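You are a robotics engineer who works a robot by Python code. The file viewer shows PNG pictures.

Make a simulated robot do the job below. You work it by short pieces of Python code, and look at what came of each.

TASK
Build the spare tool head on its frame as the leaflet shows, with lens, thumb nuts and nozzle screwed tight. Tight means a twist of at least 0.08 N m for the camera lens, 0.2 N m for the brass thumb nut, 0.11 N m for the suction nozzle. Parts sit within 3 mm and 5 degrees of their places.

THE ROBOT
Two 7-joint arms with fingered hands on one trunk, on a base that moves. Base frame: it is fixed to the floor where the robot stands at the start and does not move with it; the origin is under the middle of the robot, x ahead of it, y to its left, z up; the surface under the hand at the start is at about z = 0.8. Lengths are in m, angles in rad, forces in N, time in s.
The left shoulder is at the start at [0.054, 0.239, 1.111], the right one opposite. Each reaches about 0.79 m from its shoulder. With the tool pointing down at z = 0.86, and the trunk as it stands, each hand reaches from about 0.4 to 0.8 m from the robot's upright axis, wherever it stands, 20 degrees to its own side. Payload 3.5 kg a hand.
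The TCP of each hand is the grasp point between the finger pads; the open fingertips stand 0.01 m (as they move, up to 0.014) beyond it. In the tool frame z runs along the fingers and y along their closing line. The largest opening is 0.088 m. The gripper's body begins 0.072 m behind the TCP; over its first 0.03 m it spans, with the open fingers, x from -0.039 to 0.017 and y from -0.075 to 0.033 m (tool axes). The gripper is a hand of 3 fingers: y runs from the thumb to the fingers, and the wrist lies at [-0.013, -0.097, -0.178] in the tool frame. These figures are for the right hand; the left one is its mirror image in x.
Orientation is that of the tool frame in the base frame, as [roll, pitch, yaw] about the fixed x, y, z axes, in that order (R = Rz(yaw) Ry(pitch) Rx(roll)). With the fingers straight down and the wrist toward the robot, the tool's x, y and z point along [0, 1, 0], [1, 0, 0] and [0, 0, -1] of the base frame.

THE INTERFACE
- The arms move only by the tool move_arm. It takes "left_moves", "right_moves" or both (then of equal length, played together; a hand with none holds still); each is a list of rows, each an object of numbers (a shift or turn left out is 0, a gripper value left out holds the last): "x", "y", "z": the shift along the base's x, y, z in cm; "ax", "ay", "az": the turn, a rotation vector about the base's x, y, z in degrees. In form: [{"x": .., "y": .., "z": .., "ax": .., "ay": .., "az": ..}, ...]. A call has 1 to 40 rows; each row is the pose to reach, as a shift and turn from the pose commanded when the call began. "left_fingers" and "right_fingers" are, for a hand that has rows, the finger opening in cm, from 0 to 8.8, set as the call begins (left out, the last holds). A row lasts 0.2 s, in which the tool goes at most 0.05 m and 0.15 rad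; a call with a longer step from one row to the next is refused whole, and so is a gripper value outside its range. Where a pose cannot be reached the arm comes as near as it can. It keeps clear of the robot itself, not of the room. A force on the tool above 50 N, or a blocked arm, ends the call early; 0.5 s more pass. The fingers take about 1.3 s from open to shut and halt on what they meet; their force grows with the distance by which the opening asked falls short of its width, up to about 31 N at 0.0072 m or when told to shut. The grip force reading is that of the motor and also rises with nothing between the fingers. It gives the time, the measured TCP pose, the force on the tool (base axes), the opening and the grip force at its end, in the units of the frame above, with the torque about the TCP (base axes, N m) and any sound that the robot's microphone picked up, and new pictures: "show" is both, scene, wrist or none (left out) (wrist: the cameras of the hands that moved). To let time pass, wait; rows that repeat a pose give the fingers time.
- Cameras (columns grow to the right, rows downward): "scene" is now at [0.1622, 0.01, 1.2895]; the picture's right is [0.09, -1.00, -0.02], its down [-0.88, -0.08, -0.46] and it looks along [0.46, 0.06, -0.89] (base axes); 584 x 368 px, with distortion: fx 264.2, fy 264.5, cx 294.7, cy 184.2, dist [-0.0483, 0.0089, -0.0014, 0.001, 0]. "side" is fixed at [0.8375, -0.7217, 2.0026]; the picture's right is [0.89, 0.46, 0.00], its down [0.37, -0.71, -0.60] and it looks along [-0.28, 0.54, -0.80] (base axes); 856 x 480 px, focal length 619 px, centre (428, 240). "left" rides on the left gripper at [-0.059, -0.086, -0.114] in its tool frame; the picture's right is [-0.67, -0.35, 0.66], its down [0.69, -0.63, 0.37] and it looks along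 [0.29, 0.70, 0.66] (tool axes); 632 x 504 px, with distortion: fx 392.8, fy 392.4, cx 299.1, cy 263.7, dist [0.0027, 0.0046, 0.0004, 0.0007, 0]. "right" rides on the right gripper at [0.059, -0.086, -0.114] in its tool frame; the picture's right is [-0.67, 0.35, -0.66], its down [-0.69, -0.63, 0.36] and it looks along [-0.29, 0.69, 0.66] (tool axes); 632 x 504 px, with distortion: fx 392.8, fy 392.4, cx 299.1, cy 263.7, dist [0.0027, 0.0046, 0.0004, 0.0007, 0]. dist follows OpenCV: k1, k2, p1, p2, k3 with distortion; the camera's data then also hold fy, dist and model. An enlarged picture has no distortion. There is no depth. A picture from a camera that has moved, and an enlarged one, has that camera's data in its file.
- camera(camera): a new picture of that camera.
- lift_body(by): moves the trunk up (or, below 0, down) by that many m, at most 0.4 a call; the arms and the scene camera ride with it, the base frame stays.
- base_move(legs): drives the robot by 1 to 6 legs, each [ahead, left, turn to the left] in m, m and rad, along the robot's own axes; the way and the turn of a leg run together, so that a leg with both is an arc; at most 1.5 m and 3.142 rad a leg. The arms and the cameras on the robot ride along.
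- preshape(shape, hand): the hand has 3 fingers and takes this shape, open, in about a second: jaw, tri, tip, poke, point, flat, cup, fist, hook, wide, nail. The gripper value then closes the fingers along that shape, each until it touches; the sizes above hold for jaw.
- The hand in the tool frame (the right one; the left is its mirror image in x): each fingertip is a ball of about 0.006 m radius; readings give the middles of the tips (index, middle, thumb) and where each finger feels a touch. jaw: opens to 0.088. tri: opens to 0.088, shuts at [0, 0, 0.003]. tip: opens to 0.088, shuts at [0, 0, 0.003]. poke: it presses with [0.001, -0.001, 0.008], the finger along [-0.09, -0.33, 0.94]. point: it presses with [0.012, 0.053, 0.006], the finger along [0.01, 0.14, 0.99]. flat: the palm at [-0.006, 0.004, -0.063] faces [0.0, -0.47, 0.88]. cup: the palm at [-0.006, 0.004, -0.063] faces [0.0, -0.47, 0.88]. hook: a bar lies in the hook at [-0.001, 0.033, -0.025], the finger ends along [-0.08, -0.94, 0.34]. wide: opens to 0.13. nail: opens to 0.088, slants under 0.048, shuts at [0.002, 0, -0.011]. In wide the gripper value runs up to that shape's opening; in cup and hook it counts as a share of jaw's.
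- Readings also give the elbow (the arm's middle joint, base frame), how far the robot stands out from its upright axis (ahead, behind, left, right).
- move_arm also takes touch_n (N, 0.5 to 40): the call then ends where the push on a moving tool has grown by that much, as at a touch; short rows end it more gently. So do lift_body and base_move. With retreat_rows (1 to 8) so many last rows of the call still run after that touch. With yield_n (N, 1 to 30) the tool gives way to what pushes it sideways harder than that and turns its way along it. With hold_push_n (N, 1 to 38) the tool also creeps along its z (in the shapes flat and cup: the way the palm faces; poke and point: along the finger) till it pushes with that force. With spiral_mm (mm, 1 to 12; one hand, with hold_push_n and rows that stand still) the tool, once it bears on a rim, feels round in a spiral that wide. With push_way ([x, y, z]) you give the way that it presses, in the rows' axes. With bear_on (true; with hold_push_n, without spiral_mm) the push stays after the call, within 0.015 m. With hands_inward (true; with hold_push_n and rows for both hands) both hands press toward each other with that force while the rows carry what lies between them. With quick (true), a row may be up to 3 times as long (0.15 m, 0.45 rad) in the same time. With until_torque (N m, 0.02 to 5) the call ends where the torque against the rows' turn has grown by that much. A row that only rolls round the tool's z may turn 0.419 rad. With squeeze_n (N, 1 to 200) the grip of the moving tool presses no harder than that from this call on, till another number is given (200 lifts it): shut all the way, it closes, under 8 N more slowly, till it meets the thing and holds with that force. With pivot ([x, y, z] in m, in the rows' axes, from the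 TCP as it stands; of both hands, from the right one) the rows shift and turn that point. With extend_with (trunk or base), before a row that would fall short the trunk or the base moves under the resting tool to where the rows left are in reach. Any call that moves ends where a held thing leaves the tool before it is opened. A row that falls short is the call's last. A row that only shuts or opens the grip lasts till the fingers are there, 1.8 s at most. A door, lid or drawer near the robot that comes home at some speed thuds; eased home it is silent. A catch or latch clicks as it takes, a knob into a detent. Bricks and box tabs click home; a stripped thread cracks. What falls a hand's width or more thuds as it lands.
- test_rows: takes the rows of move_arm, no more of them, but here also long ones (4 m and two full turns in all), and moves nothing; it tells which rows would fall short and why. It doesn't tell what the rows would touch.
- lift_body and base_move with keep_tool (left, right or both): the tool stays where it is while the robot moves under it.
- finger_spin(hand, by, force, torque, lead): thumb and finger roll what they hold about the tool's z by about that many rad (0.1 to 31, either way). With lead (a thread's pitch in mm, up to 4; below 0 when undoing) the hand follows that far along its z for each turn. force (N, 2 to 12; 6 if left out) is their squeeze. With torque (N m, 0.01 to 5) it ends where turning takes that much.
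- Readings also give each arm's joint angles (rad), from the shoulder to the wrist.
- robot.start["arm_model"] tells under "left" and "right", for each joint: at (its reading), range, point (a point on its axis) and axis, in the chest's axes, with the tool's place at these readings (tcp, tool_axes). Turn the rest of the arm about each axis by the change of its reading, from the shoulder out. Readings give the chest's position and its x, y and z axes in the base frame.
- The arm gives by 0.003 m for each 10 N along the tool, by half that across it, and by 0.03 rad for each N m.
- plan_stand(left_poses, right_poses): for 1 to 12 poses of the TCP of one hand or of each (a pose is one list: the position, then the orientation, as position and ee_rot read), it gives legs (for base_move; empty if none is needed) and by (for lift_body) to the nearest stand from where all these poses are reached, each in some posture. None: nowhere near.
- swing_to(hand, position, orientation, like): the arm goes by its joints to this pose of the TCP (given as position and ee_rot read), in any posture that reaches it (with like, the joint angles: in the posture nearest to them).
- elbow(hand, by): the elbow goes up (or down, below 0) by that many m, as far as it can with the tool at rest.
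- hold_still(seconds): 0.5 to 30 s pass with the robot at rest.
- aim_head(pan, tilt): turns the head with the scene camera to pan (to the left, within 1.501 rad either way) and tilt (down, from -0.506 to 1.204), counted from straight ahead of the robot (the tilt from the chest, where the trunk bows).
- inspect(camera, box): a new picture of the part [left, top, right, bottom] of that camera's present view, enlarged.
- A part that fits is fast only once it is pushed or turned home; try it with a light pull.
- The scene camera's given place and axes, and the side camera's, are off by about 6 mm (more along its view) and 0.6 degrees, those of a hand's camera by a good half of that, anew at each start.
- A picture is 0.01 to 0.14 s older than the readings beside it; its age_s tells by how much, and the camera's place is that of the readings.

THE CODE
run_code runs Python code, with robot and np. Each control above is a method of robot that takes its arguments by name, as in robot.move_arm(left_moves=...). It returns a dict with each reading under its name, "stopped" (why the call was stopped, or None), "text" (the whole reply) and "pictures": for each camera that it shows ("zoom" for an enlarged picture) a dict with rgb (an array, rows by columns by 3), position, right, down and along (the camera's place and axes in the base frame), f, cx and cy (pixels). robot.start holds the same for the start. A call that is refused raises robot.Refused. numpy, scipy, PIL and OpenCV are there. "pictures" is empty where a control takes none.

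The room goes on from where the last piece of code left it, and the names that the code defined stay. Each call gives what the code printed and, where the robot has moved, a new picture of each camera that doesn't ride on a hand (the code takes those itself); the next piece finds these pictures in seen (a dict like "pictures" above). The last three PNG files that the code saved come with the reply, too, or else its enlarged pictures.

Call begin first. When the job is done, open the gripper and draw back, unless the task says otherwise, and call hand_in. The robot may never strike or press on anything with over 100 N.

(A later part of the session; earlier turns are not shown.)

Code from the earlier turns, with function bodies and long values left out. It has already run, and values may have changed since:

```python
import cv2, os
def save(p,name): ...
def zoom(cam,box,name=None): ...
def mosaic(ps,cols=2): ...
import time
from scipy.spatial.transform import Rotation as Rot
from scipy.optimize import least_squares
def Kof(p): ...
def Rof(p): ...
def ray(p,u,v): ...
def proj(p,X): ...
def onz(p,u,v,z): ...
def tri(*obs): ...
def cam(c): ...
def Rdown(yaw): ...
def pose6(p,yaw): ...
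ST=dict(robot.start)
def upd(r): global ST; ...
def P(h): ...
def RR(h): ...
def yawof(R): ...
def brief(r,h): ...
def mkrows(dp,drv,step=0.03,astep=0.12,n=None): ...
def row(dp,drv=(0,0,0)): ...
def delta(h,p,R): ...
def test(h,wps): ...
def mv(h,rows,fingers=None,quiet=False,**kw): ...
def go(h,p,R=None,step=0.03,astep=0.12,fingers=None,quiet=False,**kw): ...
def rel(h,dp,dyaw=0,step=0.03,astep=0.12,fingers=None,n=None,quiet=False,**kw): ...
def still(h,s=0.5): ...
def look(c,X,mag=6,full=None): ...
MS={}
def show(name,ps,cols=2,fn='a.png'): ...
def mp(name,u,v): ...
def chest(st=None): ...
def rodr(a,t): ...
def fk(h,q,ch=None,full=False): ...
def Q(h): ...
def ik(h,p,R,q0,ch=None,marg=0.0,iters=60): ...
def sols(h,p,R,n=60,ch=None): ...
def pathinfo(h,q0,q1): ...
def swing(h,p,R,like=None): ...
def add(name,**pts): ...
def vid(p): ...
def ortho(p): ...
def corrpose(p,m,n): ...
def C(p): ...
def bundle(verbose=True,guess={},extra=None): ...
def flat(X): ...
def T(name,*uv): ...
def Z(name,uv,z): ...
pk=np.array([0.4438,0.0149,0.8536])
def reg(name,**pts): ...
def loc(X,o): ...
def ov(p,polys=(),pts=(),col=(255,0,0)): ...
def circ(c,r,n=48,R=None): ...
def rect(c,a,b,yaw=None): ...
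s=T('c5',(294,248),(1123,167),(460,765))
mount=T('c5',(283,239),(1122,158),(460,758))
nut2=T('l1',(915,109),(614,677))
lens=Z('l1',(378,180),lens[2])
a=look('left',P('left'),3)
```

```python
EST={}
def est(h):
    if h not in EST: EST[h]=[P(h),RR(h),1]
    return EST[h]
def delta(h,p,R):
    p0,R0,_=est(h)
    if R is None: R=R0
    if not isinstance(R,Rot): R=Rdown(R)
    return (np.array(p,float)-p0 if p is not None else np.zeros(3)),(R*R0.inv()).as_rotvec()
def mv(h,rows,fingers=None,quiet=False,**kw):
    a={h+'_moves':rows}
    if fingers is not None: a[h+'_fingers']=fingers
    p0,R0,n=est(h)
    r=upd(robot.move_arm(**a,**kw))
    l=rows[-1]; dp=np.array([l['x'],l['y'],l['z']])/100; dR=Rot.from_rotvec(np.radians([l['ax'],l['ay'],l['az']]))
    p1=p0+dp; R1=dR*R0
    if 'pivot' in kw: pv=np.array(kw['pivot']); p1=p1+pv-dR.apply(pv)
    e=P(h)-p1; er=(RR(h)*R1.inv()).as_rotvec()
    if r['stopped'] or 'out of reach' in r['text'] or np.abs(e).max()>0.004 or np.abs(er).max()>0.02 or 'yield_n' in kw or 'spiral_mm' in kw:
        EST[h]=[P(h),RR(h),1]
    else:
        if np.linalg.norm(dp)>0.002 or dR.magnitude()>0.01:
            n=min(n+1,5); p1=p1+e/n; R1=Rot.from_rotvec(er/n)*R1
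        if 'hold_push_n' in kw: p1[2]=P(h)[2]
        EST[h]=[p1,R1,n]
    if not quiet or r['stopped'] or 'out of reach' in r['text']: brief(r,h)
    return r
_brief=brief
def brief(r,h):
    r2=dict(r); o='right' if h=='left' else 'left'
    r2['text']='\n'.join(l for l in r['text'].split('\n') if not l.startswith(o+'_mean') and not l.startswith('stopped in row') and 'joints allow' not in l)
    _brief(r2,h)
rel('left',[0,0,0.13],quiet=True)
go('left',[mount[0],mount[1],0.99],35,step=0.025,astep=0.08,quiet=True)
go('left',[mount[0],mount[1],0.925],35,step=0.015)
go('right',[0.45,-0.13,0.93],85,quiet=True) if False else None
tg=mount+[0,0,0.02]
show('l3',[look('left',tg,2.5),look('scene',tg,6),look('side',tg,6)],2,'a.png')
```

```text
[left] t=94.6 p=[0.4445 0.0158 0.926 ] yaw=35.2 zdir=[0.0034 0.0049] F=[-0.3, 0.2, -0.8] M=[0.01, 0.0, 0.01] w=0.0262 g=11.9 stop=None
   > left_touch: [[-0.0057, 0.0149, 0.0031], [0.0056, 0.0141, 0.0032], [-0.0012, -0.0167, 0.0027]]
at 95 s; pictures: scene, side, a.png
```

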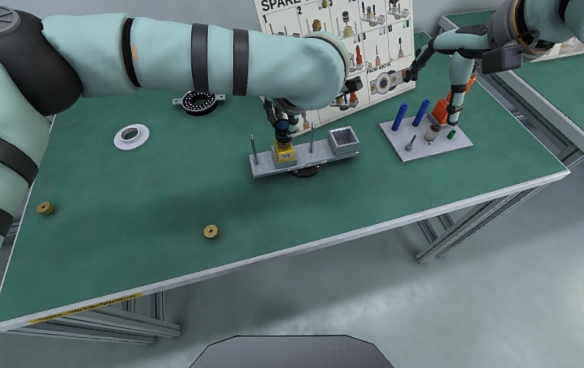

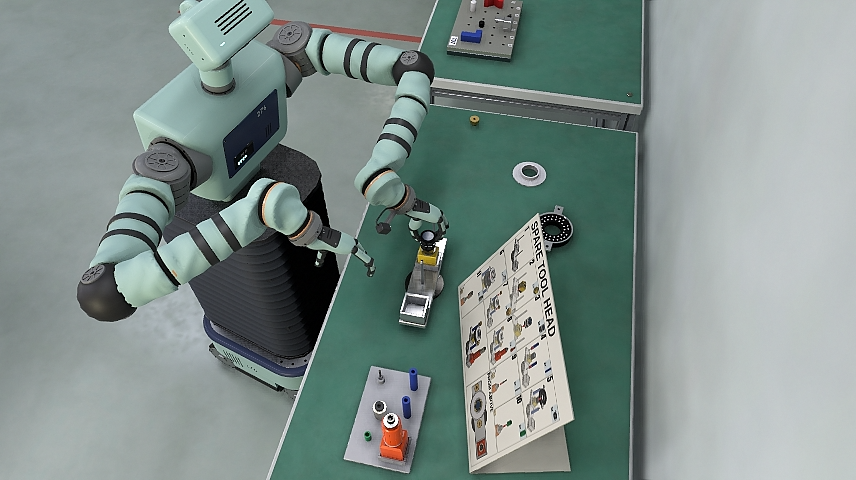

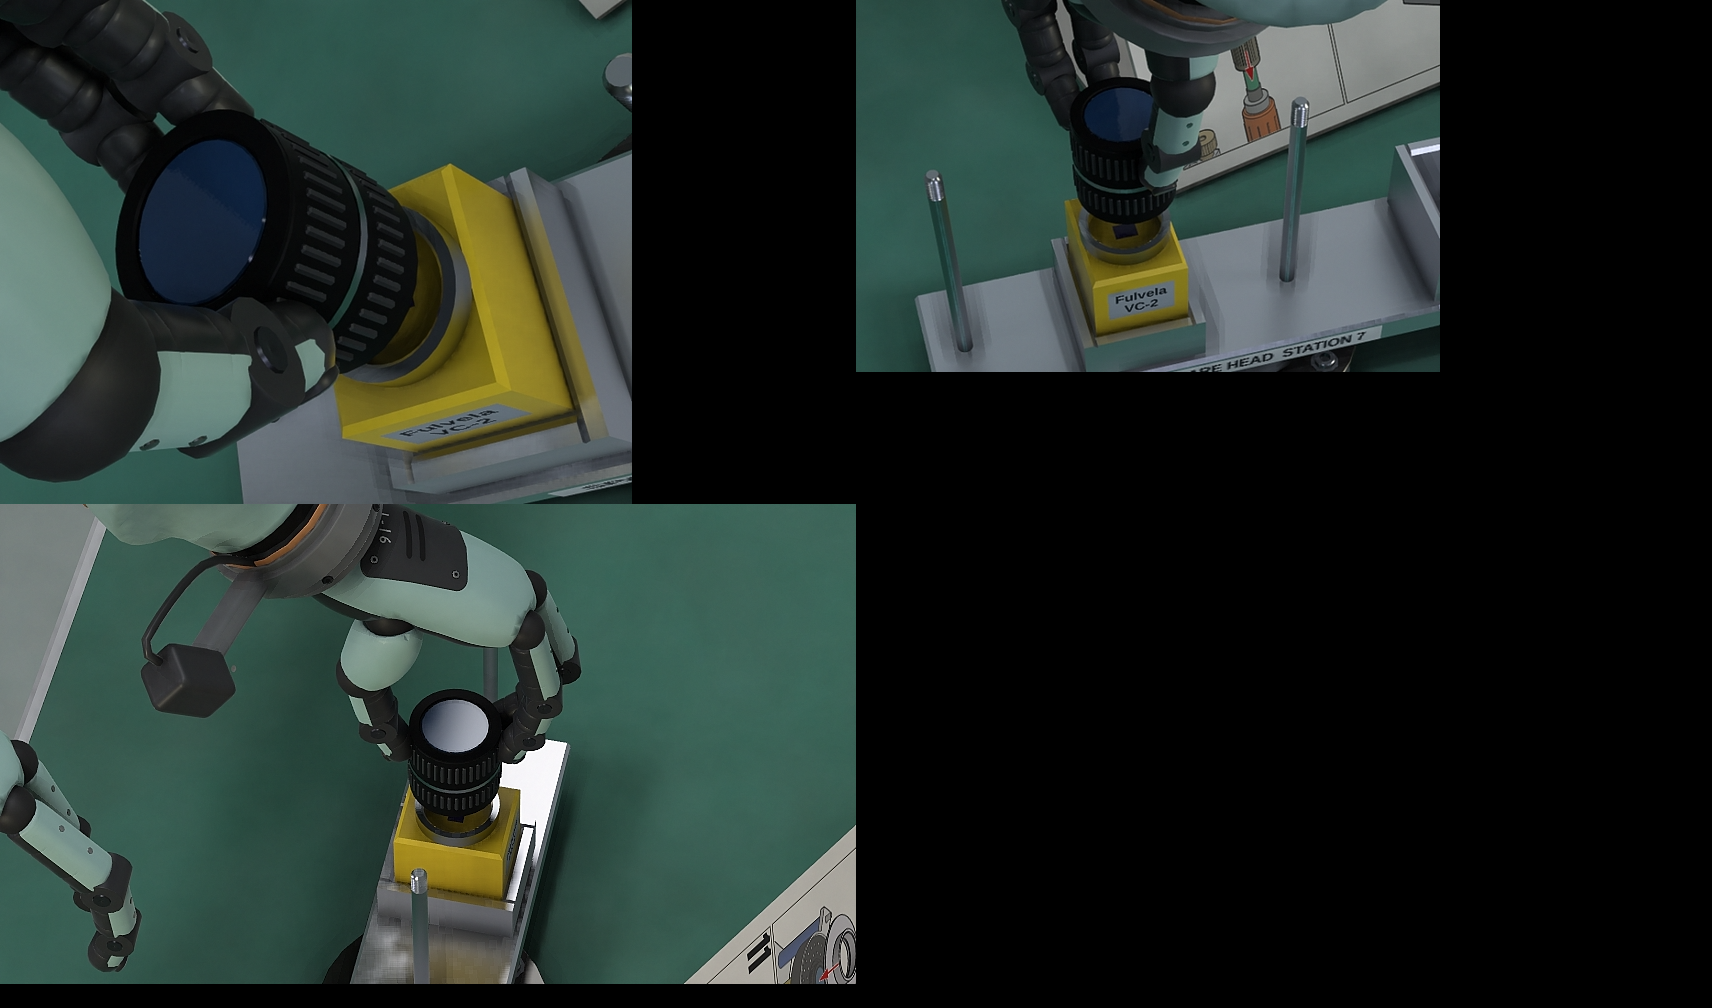

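```python
from scipy.ndimage import map_coordinates, gaussian_filter
def axisR(t): return Rot.from_rotvec([-t[1],t[0],0])   # t = lean of the axis in x,y per z
def samples(q,c,t,els,dr=0):
    R=axisR(t); o=R.inv().apply(np.array(q['position'])-c); a0=np.arctan2(o[1],o[0]); A=[];B=[]
    for e in els:
        if e[0]=='sil':
            _,r,z0,z1=e; r+=dr; da=np.arccos(r/np.hypot(o[0],o[1]))
            for s in(-1,1):
                for z in np.linspace(z0,z1,14):
                    x=np.array([r*np.cos(a0+s*da),r*np.sin(a0+s*da),z]); A.append(x);B.append(x+[0,0,1e-4])
        else:
            k,r,z=e; r+=dr
            an={'all':np.linspace(0,2*np.pi,40,endpoint=False),'near':np.linspace(-1.35,1.35,20),'far':np.pi+np.linspace(-1.35,1.35,20)}[k]+a0
            for a in an: A.append([r*np.cos(a),r*np.sin(a),z]);B.append([r*np.cos(a+.01),r*np.sin(a+.01),z])
    return c+R.apply(np.array(A)),c+R.apply(np.array(B))
def fitcyl(ps,c0,els,t0=(0,0),tilt=0.0,zs=0.01,rs=0.0,rng=(1.6,0.9,0.5,0.35),quiet=False):
    qs=[C(p) for p in ps]; ims=[gaussian_filter(np.sqrt(p['rgb'].astype(float)),(0.8,0.8,0)) for p in ps]
    x=np.r_[c0,t0,0.]; x0=x.copy(); sg=np.array([.01,.01,zs,max(tilt,1e-6),max(tilt,1e-6),max(rs,1e-7)])
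    for w in rng:
        data=[]
        for q,im in zip(qs,ims):
            A,B=samples(q,x[:3],x[3:5],els,x[5]); a,b=proj(q,A),proj(q,B); tn=b-a; tn/=np.linalg.norm(tn,axis=1)[:,None]; n=np.c_[-tn[:,1],tn[:,0]]
            ppm=q['f']/np.linalg.norm(x[:3]-q['position'])/1000; W=max(w*ppm,2); s=np.arange(-W,W+.01,.25)
            g=0
            for k in(-1.5,0,1.5):
                pts=a[:,None]+n[:,None]*s[None,:,None]+k*tn[:,None]
                g=g+np.stack([map_coordinates(im[...,ch],[pts[...,1],pts[...,0]],order=1,mode='nearest') for ch in range(3)],-1)
            g=np.linalg.norm(g[:,4:]-g[:,:-4],axis=2)/3; j=g.argmax(1); gm=g.max(1)
            H,Wd=im.shape[:2]; ok=(gm>0.25)&(j>0)&(j<g.shape[1]-1)&(a[:,0]>3)&(a[:,0]<Wd-3)&(a[:,1]>3)&(a[:,1]<H-3)
            data.append((a+n*s[2:-2][j][:,None],n,ok,ppm))
        def res(x):
            r=[]
            for q,(m,n,ok,ppm) in zip(qs,data):
                A,_=samples(q,x[:3],x[3:5],els,x[5]); r.append((((proj(q,A)-m)*n).sum(1)/(0.7+0.05*ppm))[ok])
            return np.concatenate(r)
        def res2(x):
            r=res(x); return np.r_[np.sign(r)*np.sqrt(np.log1p(r**2)),(x-x0)/sg]
        x=least_squares(res2,x,x_scale=[1e-3]*3+[.02]*2+[1e-3],max_nfev=15).x
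    r=res(x)
    if not quiet: print('fit',x[:3],'lean deg',np.degrees(x[3:5]).round(1),'dr mm %.2f'%(x[5]*1000),'inliers',(np.abs(r)<1).sum(),'/',len(r))
    return x
def ovfit(p,fits):
    q=C(p); im=p.get('draw',p['rgb']).copy()
    for (x,els),col in zip(fits,[(255,0,0),(0,255,255),(255,255,0),(255,0,255)]):
        for u,v in proj(q,samples(q,x[:3],x[3:5],els,x[5])[0]): cv2.circle(im,(int(u*16),int(v*16)),16,col,-1,cv2.LINE_AA,4)
    r=dict(p); r['draw']=im; return r
reg('l3',BR=(524,168),rodR=(619,70)); reg('l3',rodL=(933,175),rodR=(1300,102),FL=(1086,347),FR=(1206,323),BL=(1052,239))
g=T('l3',(203,222),(1120,115),(455,726))
ps=MS['l3'][0]
eL=[('all',.012,0.0),('far',.017,-0.001),('near',.017,-0.0325)]
xl=fitcyl(ps,g,eL,tilt=0.05,rs=0.0005)
eM=[('near',.0158,0.0),('near',.0128,0.0)]
xm=fitcyl(MS['c5'][0][:3],mount,[('all',.0158,0.0),('all',.013,0.0)],rs=0.0005)
show('tmp',[ovfit(p,[(xl,eL),(xm,eM)]) for p in ps]+[ovfit(MS['c5'][0][0],[(xm,[('all',.0158,0.0),('all',.013,0.0)])])],2,'a.png')
print(loc(xl[:3],xm[:3]),loc(xl[:3],P('left')))
```

```text
reg left [ 0.4  0.4  0.2  0.7 -1.4 -0.2] res px [-0.3 -0.6  0.1  0.2]
reg scene [-0.1 -0.1  0.3 -0.1 -0.2 -0.4] res px [-0.  -0.9  0.5 -0.4 -0.6  1.4  0.2 -1.1 -0.1  1.1]
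[0.4444 0.0142 0.934 ] [0.7 0.7 0.2]
fit [0.4444 0.0138 0.9352] lean deg [0.5 0. ] dr mm 0.34 inliers 132 / 161
fit [0.4442 0.0148 0.8859] lean deg [ 0. -0.] dr mm 0.22 inliers 161 / 184
[-0.11 -1.01 49.3 ] [-0.62 -1.89  9.21]
at 95 s; pictures: a.png
```

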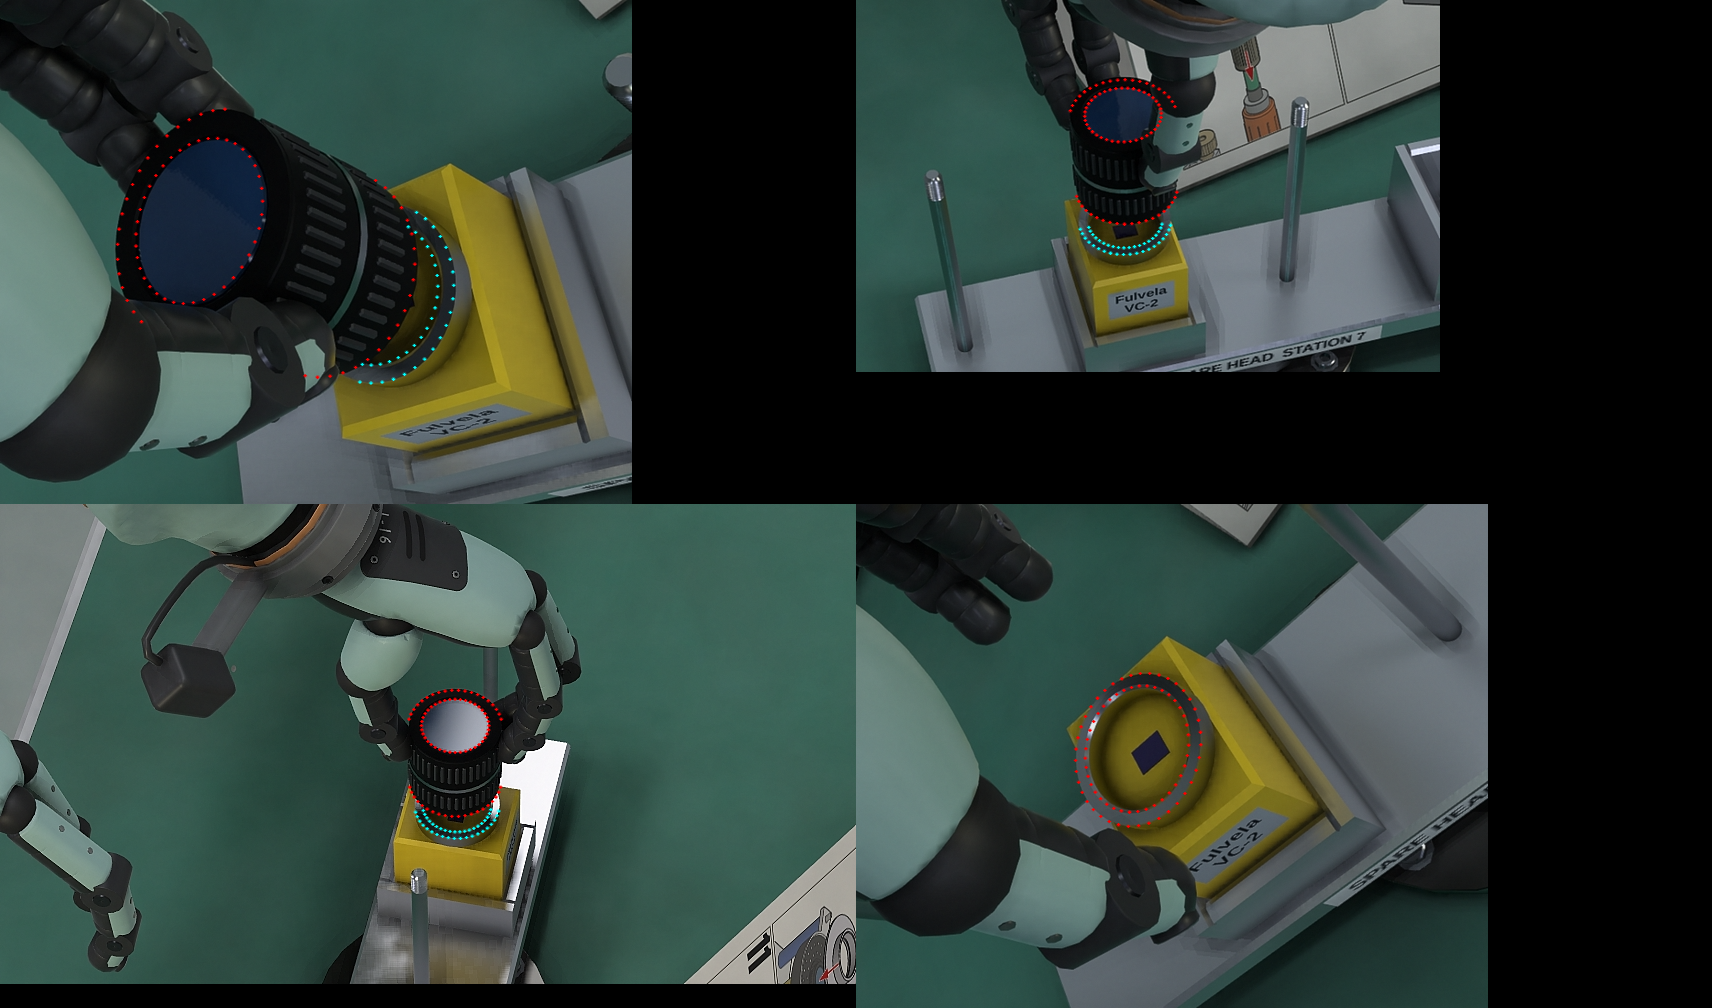

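```python
mount=xm[:3].copy()
rel('left',[0.0001,0.001,-0.007],step=0.004)
r=rel('left',[0,0,-0.012],step=0.0015,touch_n=3)
still('left')
tg=mount+[0,0,0.015]
ps=[look('left',tg,2.5),look('scene',tg,6),look('side',tg,6)]
xl2=fitcyl(ps,xl[:3]+P('left')-[0.4445,0.0158,0.926],eL,tilt=0.05,rs=0.0005)
show('l4',[ovfit(p,[(xl2,eL)]) for p in ps],2,'a.png'); print(loc(xl2[:3],mount))
```

```text
[left] t=95.3 p=[0.4454 0.0164 0.919 ] yaw=35.2 zdir=[0.0026 0.0043] F=[-0.8, 1.5, -0.5] M=[0.02, -0.01, 0.02] w=0.0246 g=12.1 stop=None
   > left_touch: [[-0.006, 0.0148, 0.0028], [0.0061, 0.0138, 0.0028], [-0.0014, -0.0171, 0.0034]]
[left] t=97.0 p=[0.4455 0.0164 0.913 ] yaw=35.2 zdir=[0.0034 0.0049] F=[0.2, 0.1, -0.1] M=[0.02, -0.01, -0.01] w=0.0245 g=12.2 stop=stopped in row 6 (left hand): the force on the tool changed by as much as was asked; the commanded pose now lies on the row's line, as far along as the tool got
   > left_touch: [[-0.0059, 0.0159, 0.0027], [0.0057, 0.0147, 0.0033], [0.0001, -0.0181, 0.0038]]
[left] t=97.5 p=[0.4455 0.0165 0.913 ] yaw=35.2 zdir=[0.0034 0.0049] F=[-0.1, 0.9, 0.4] M=[-0.03, 0.03, 0.0] w=0.0245 g=12.4 stop=None
   > left_mean force: [-0.23, 0.25, -0.15]
   > left_touch: [[-0.0063, 0.0154, 0.0033], [0.0056, 0.0141, 0.0035], [0.0002, -0.0183, 0.0027]]
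fit [0.4442 0.0154 0.9222] lean deg [-0.  -0.1] dr mm 0.21 inliers 112 / 137
[ 0.09  0.54 36.3 ]
at 97 s; pictures: scene, side, a.png
```

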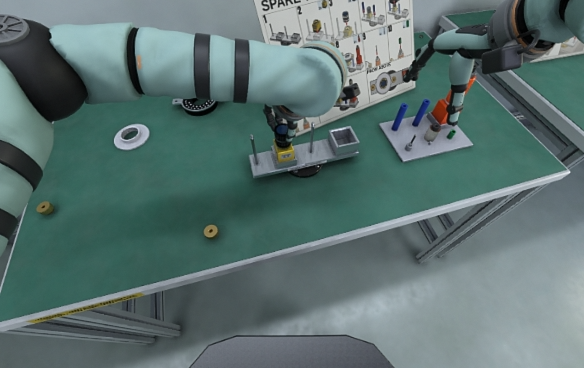

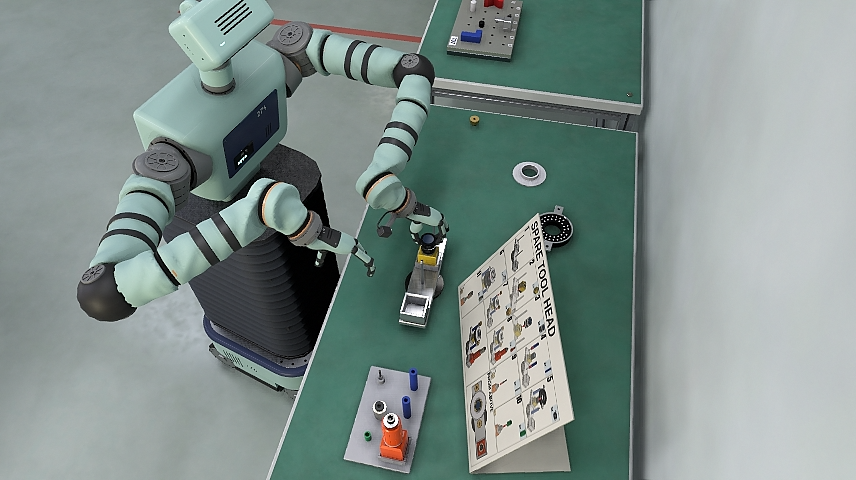

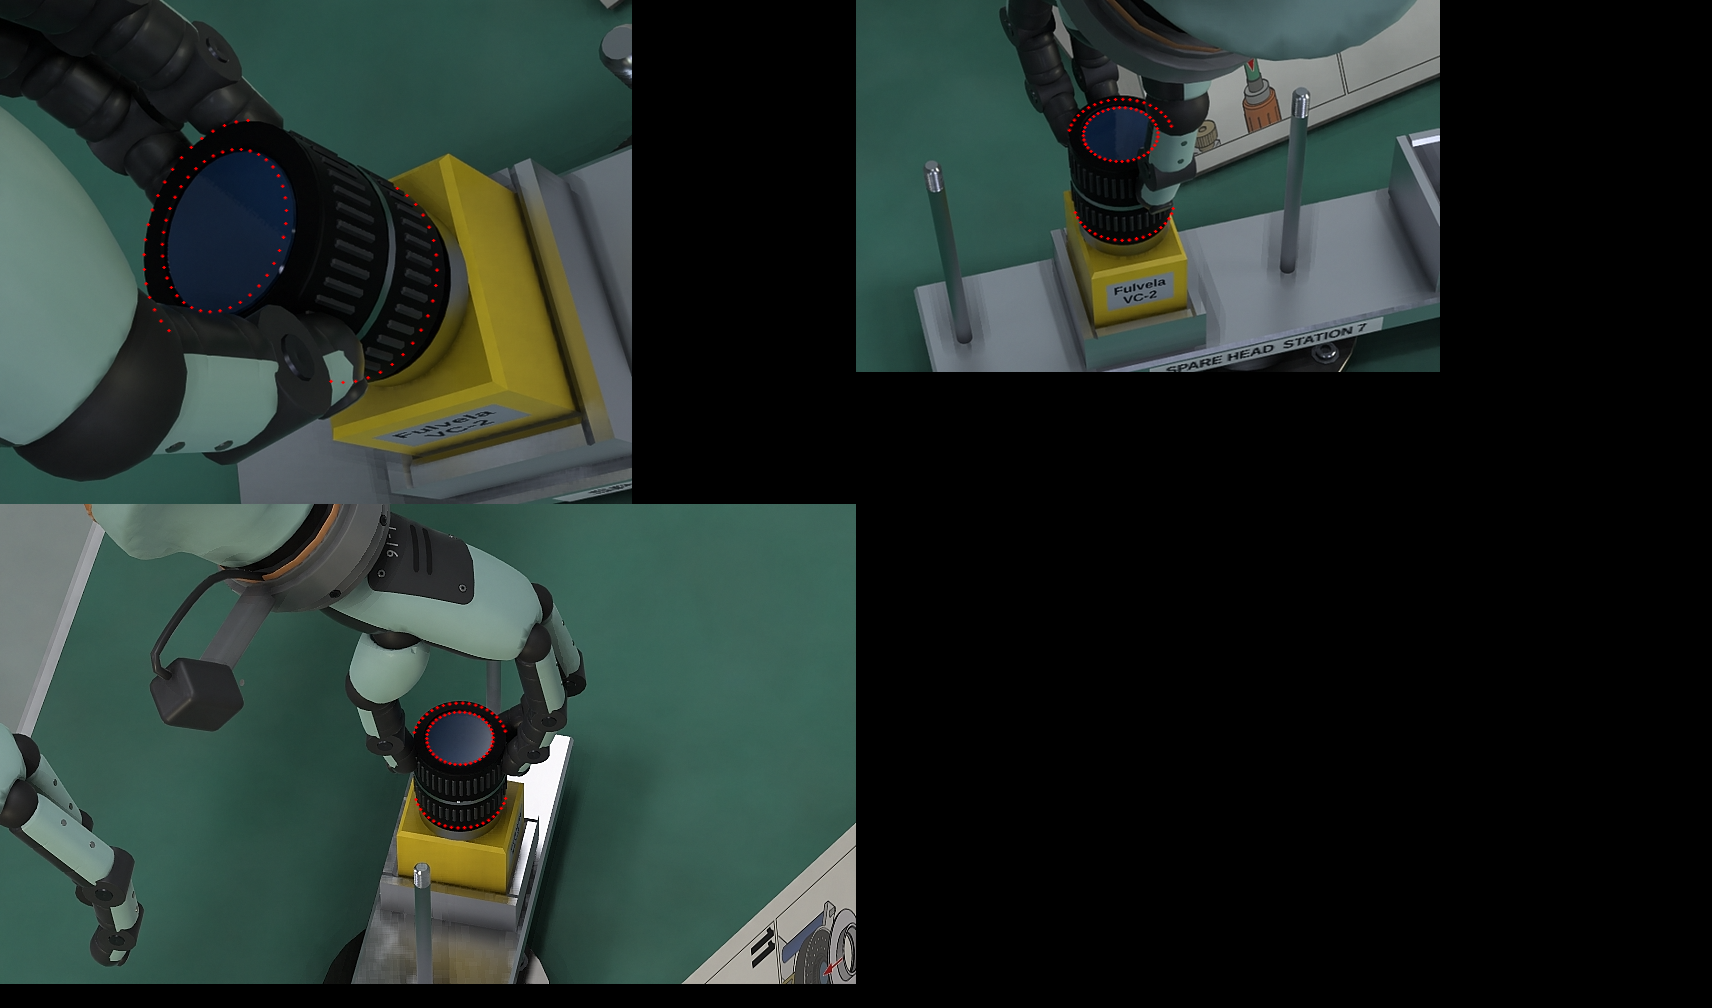

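```python
r=rel('left',[0,0,0],n=4,hold_push_n=3)
r=rel('left',[0,0,0],-60,astep=0.08,hold_push_n=3,until_torque=0.1,pivot=[-0.0005,-0.0008,0])
if not r['stopped']:
    pv=Rot.from_euler('z',-60,degrees=True).apply([-0.0005,-0.0008,0])
    r=rel('left',[0,0,0],-70,astep=0.08,hold_push_n=3,until_torque=0.1,pivot=[float(x) for x in pv])
def mom(h,n=6):
    M=[];F=[]
    for i in range(n):
        r=upd(robot.hold_still(seconds=0.5)); M.append(r[h+'_moment']);F.append(r[h+'_mean force'])
    print('mean M',np.mean(M,0),'F',np.mean(F,0)); return np.mean(M,0)
mom('left',3)
ps=[look('left',tg,2.5),look('scene',tg,6),look('side',tg,6)]
xl2=fitcyl(ps,xl2[:3],eL,tilt=0.05,rs=0.0005)
show('l4',[ovfit(p,[(xl2,eL)]) for p in ps],2,'a.png'); print(loc(xl2[:3],mount))
```

```text
[left] t=98.4 p=[0.4456 0.0162 0.9127] yaw=35.2 zdir=[0.0034 0.0049] F=[-0.6, 0.0, 2.6] M=[0.01, 0.01, -0.01] w=0.0245 g=12.0 stop=None
   > left_mean force: [-0.62, 0.86, 2.14]
   > left_touch: [[-0.0051, 0.0146, 0.0023], [0.0062, 0.0145, 0.0034], [0.0003, -0.018, 0.0029]]
[left] t=101.6 p=[0.4456 0.0161 0.9141] yaw=-24.8 zdir=[ 0.0024 -0.0011] F=[-0.1, -0.7, 2.5] M=[0.04, -0.04, 0.03] w=0.0238 g=12.3 stop=None
   > left_touch: [[-0.0068, 0.0153, 0.0029], [0.0068, 0.0137, 0.0027], [-0.0012, -0.0181, 0.003]]
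[left] t=105.2 p=[0.4463 0.0146 0.913 ] yaw=-94.7 zdir=[-0.0024 -0.0044] F=[-0.1, -1.4, 1.2] M=[-0.06, 0.02, 0.05] w=0.0264 g=12.2 stop=None
   > left_touch: [[-0.0064, 0.0154, 0.0027], [0.0059, 0.0137, 0.0034], [-0.0012, -0.018, 0.0024]]
mean M [-0.0367  0.0267  0.0233] F [-0.1867 -1.26    1.3733]
fit [0.4432 0.0157 0.9222] lean deg [-1.   0.1] dr mm 0.51 inliers 104 / 142
[-0.76  1.11 36.27]
at 107 s; pictures: scene, side, a.png
```

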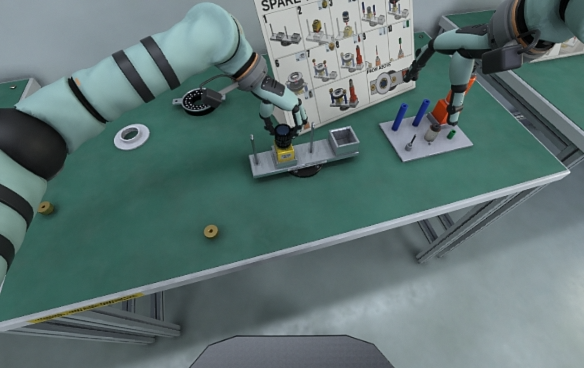

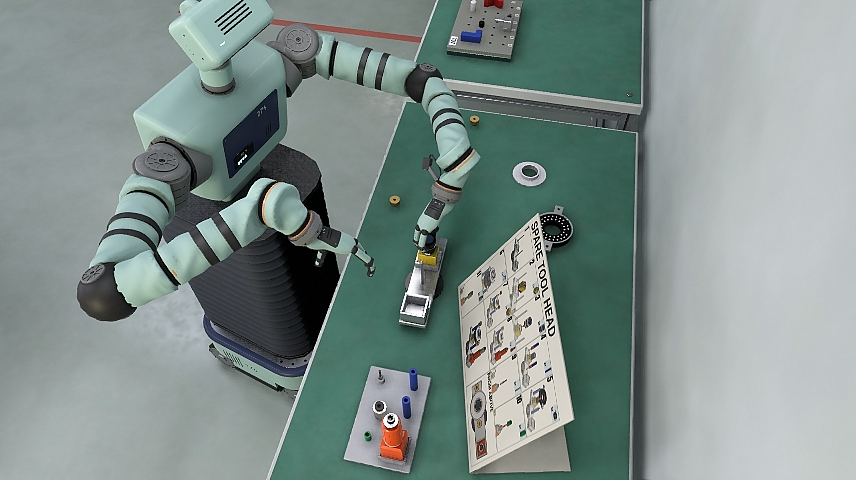

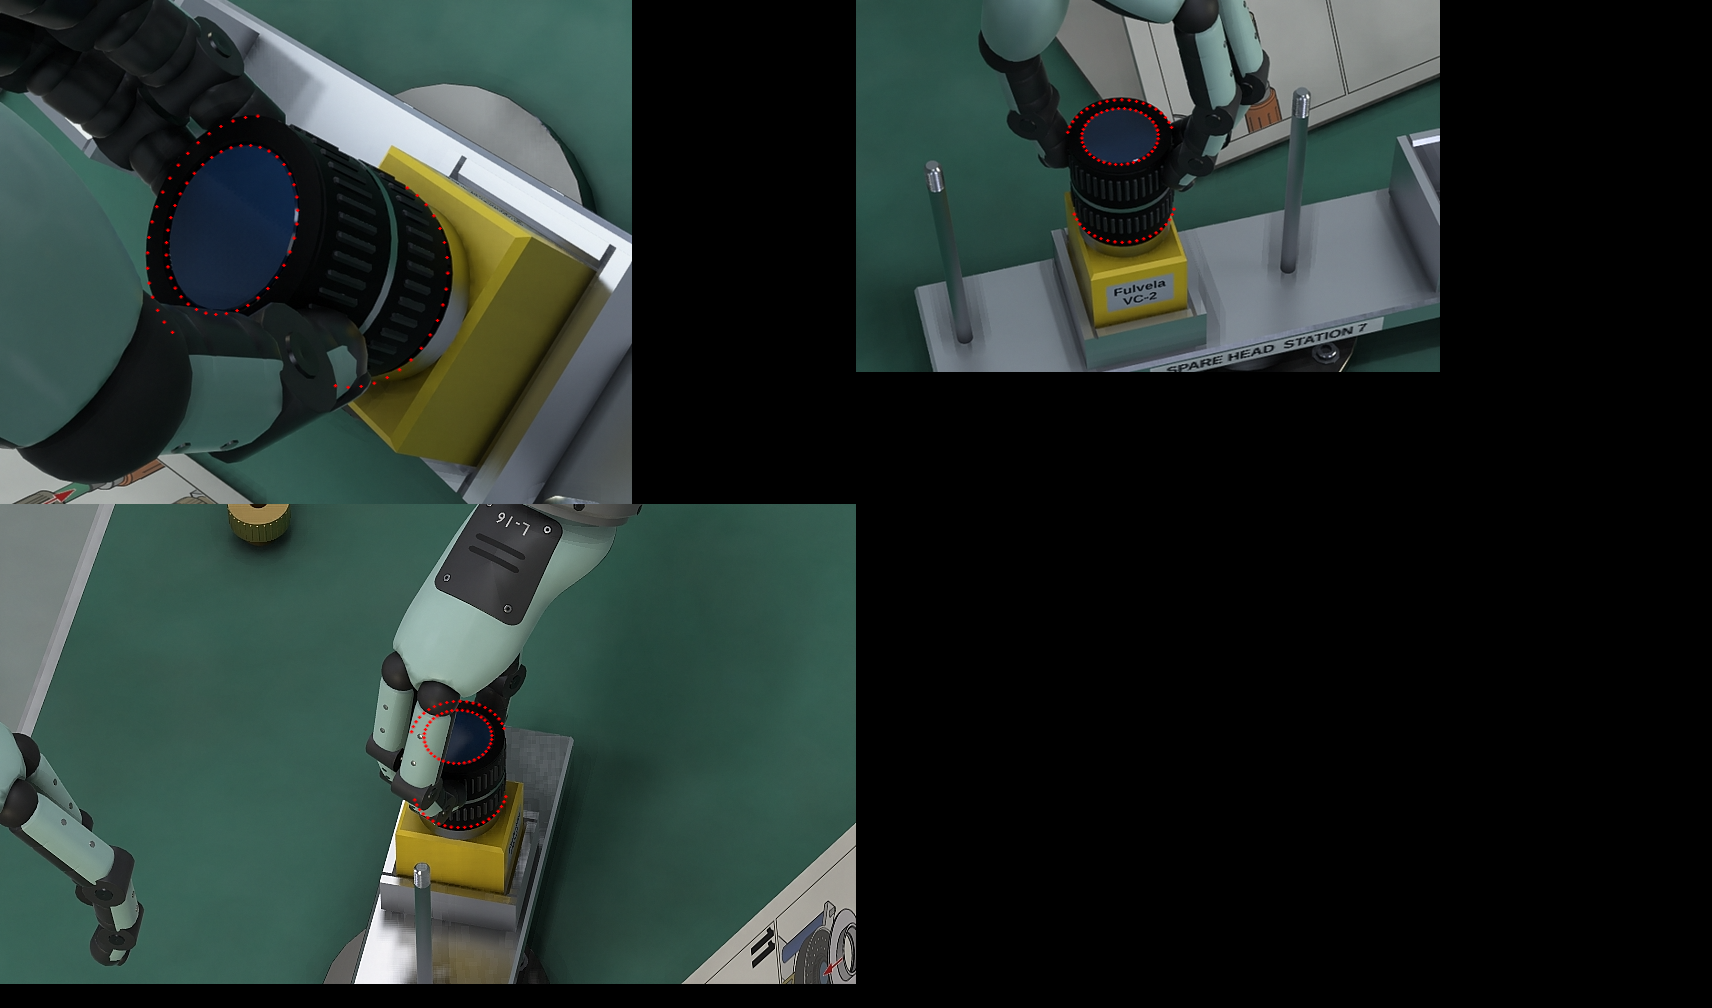

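```python
rel('left',[0,0,0],n=2,fingers=4.8,quiet=True)
go('left',[mount[0],mount[1],0.9135],-10,astep=0.12,quiet=True)
def lensz(x):
    ps=[look('left',tg,2.5),look('scene',tg,6),look('side',tg,6)]
    x=fitcyl(ps,x[:3],eL,tilt=0.05,rs=0.0005); print('rel mount',loc(x[:3],mount)); return x,ps
xl2,ps=lensz(xl2)
upd(robot.preshape(shape='tip',hand='left'))
rel('left',[0,0,0],n=2,fingers=4.2)
r=upd(robot.finger_spin(hand='left',by=3.0,force=5,torque=0.06,lead=0.8)); brief(r,'left'); EST.pop('left')
xl2,ps2=lensz(xl2)
show('l4',[ps[0],ps[2],ps2[0],ps2[2]],2,'a.png')
```

```text
fit [0.4437 0.0147 0.9228] lean deg [ 0.7 -0.2] dr mm 0.29 inliers 88 / 108
rel mount [-0.53  0.08 36.88]
[left] t=114.0 p=[0.4436 0.015  0.9125] yaw=-10.0 zdir=[-0.0012  0.0022] F=[-0.5, 0.4, -0.6] M=[-0.02, 0.04, -0.04] w=0.0419 g=0.1 stop=None
   > left_mean force: [0.27, 0.04, -0.23]
[left] t=130.7 p=[0.4435 0.0149 0.9119] yaw=-10.0 zdir=[-0.0012  0.0022] F=[0.2, -0.3, -0.3] M=[-0.01, -0.01, -0.01] w=0.0362 g=0.1 stop=None
   > left_mean force: [0.61, -0.24, 0.17]
   > fingers rolled: 2.985
   > strokes: 7
fit [0.4433 0.015  0.9216] lean deg [-0.3 -0.7] dr mm 0.34 inliers 107 / 132
rel mount [-0.9   0.45 35.65]
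at 131 s; pictures: scene, side, a.png
```

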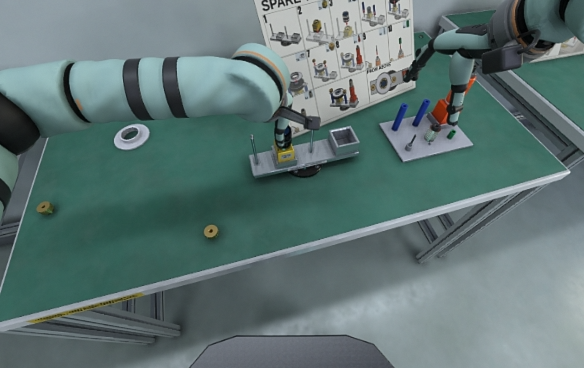

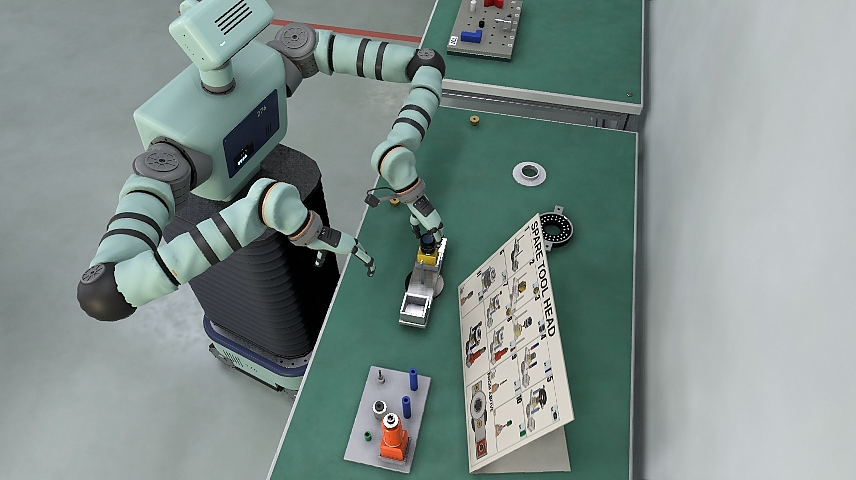

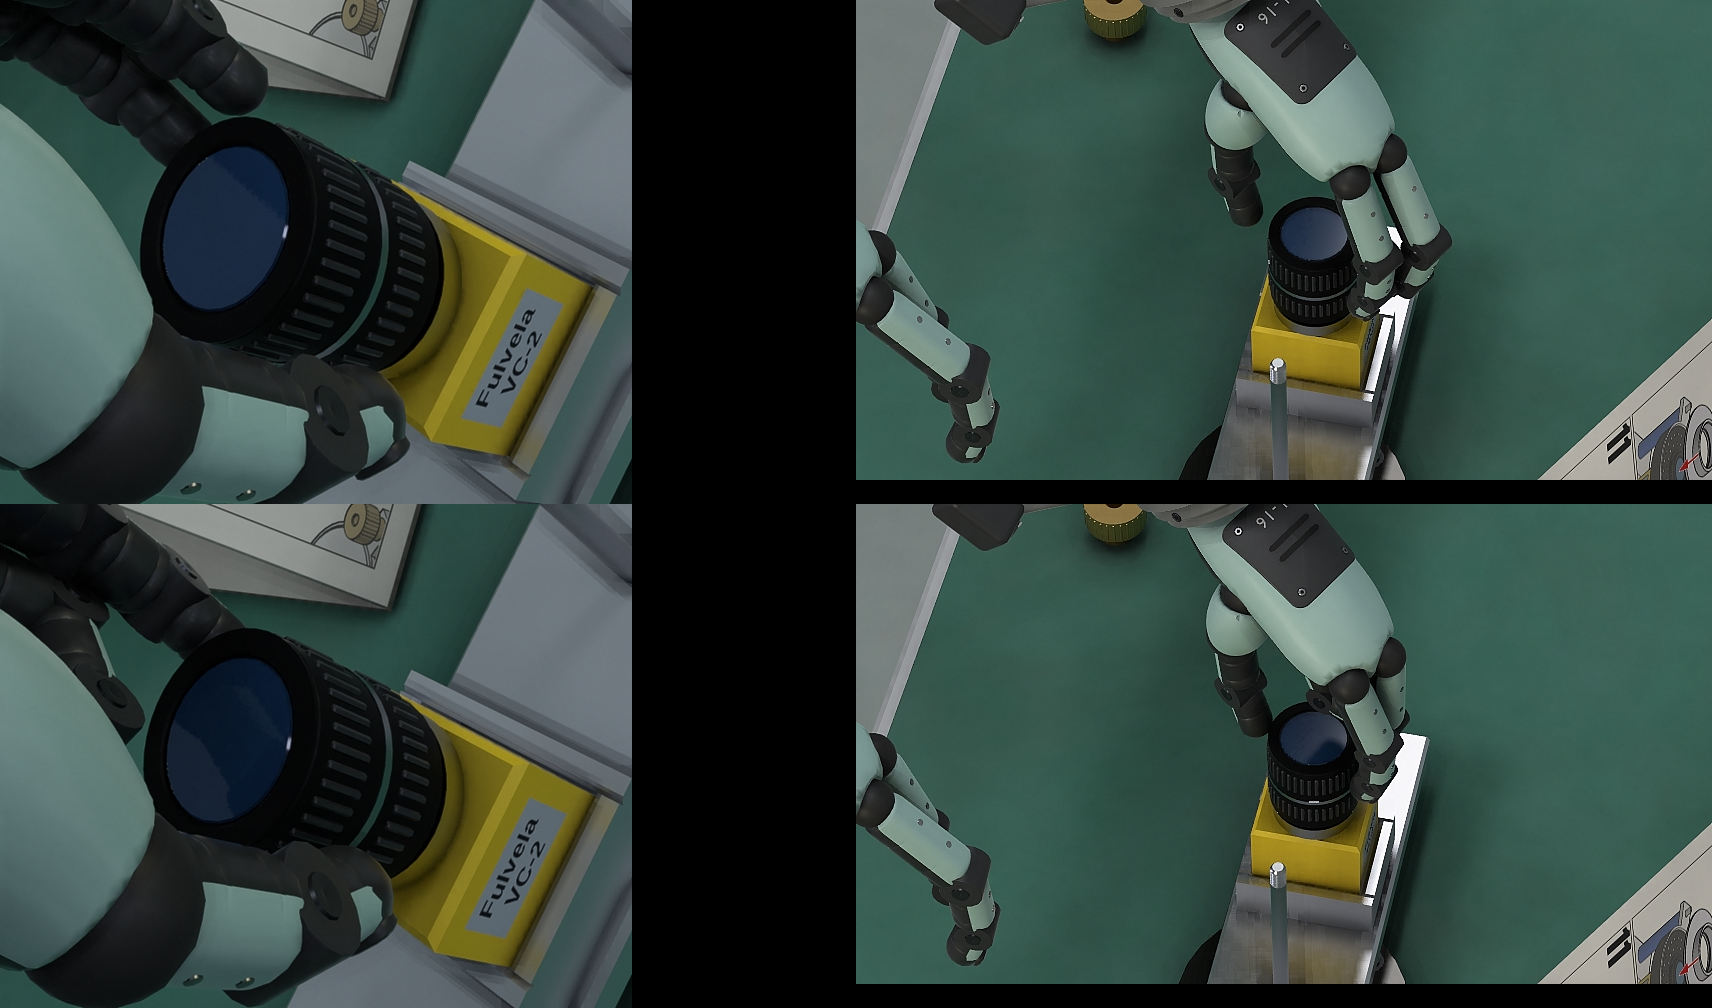

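```python
t0=time.time()
r=upd(robot.finger_spin(hand='left',by=12.0,force=5,torque=0.06,lead=0.8)); brief(r,'left'); EST.pop('left',None)
xl2,ps2=lensz(xl2-[0,0,0.001,0,0,0])
show('l4',[ovfit(ps2[0],[(xl2,eL)]),ps2[2]],2,'a.png'); print(time.time()-t0)
```

```text
[left] t=176.4 p=[0.4436 0.0152 0.9116] yaw=-10.0 zdir=[-0.0012  0.0022] F=[0.1, 0.0, 0.1] M=[0.04, -0.02, 0.01] w=0.0359 g=0.1 stop=None
   > left_mean force: [0.74, -0.24, 0.34]
   > fingers rolled: 11.99
   > strokes: 22
fit [0.443  0.0156 0.9188] lean deg [-0.3 -0.9] dr mm 0.30 inliers 126 / 159
rel mount [-0.94  1.11 32.9 ]
44.43273043632507
at 176 s; pictures: scene, side, a.png
```

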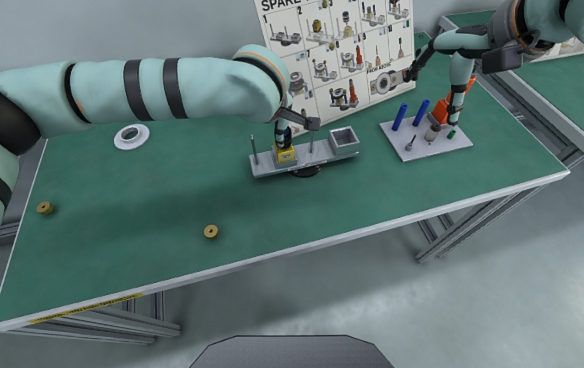

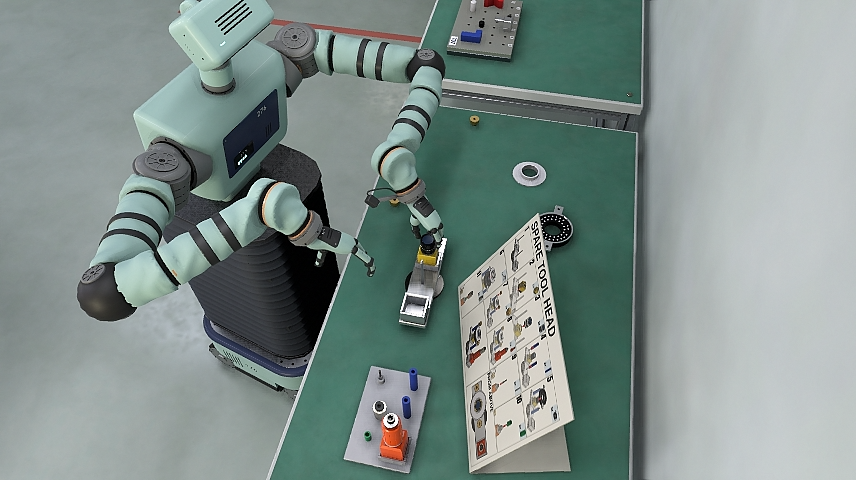

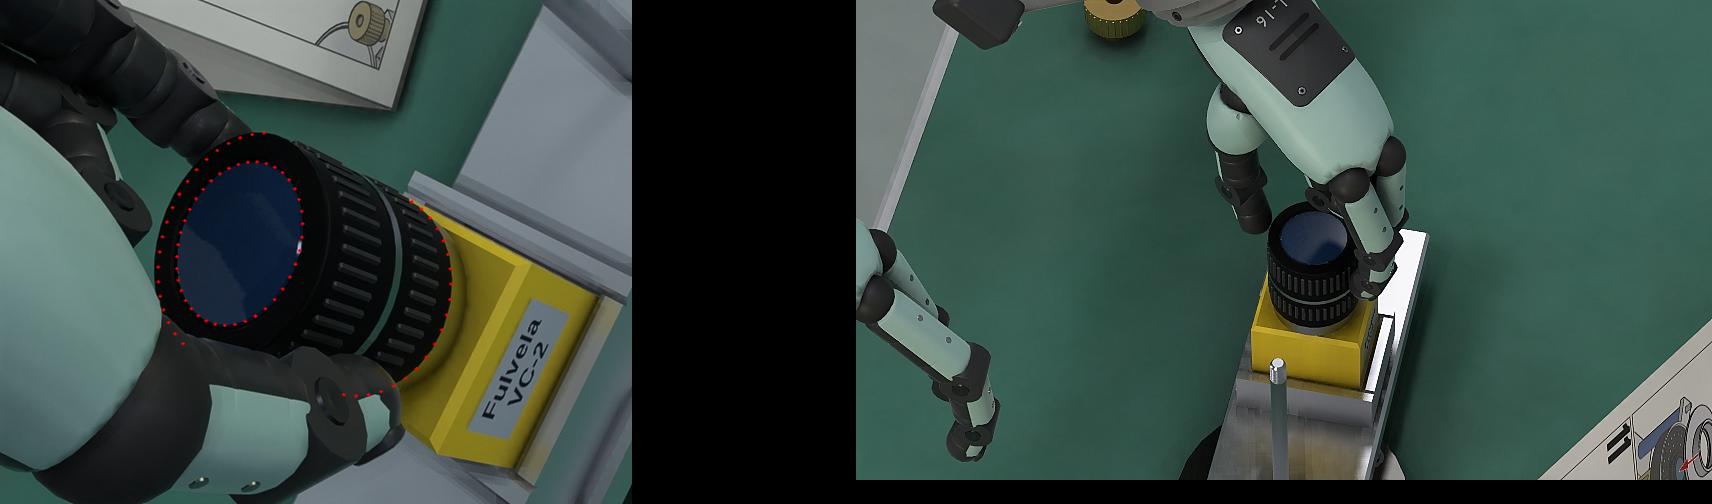

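```python
r=upd(robot.finger_spin(hand='left',by=10.0,force=5,torque=0.06,lead=0.8)); brief(r,'left'); EST.pop('left',None)
xl2,ps2=lensz(xl2-[0,0,0.0005,0,0,0])
show('l4',[ovfit(ps2[0],[(xl2,eL)]),ps2[2]],2,'a.png')
```

```text
[left] t=183.4 p=[0.4435 0.0152 0.9115] yaw=-10.0 zdir=[-0.0012  0.0022] F=[-0.3, 0.0, 0.0] M=[0.01, 0.02, 0.02] w=0.0293 g=0.1 stop=the twist at the wrist rose to the torque asked for
   > left_mean force: [0.73, -0.42, -0.05]
   > fingers rolled: 1.169
   > strokes: 2
   > stopped: the twist at the wrist rose to the torque asked for
fit [0.4433 0.0158 0.9186] lean deg [-0.4 -0.9] dr mm 0.29 inliers 116 / 141
rel mount [-0.62  1.15 32.67]
at 184 s; pictures: scene, side, a.png
```

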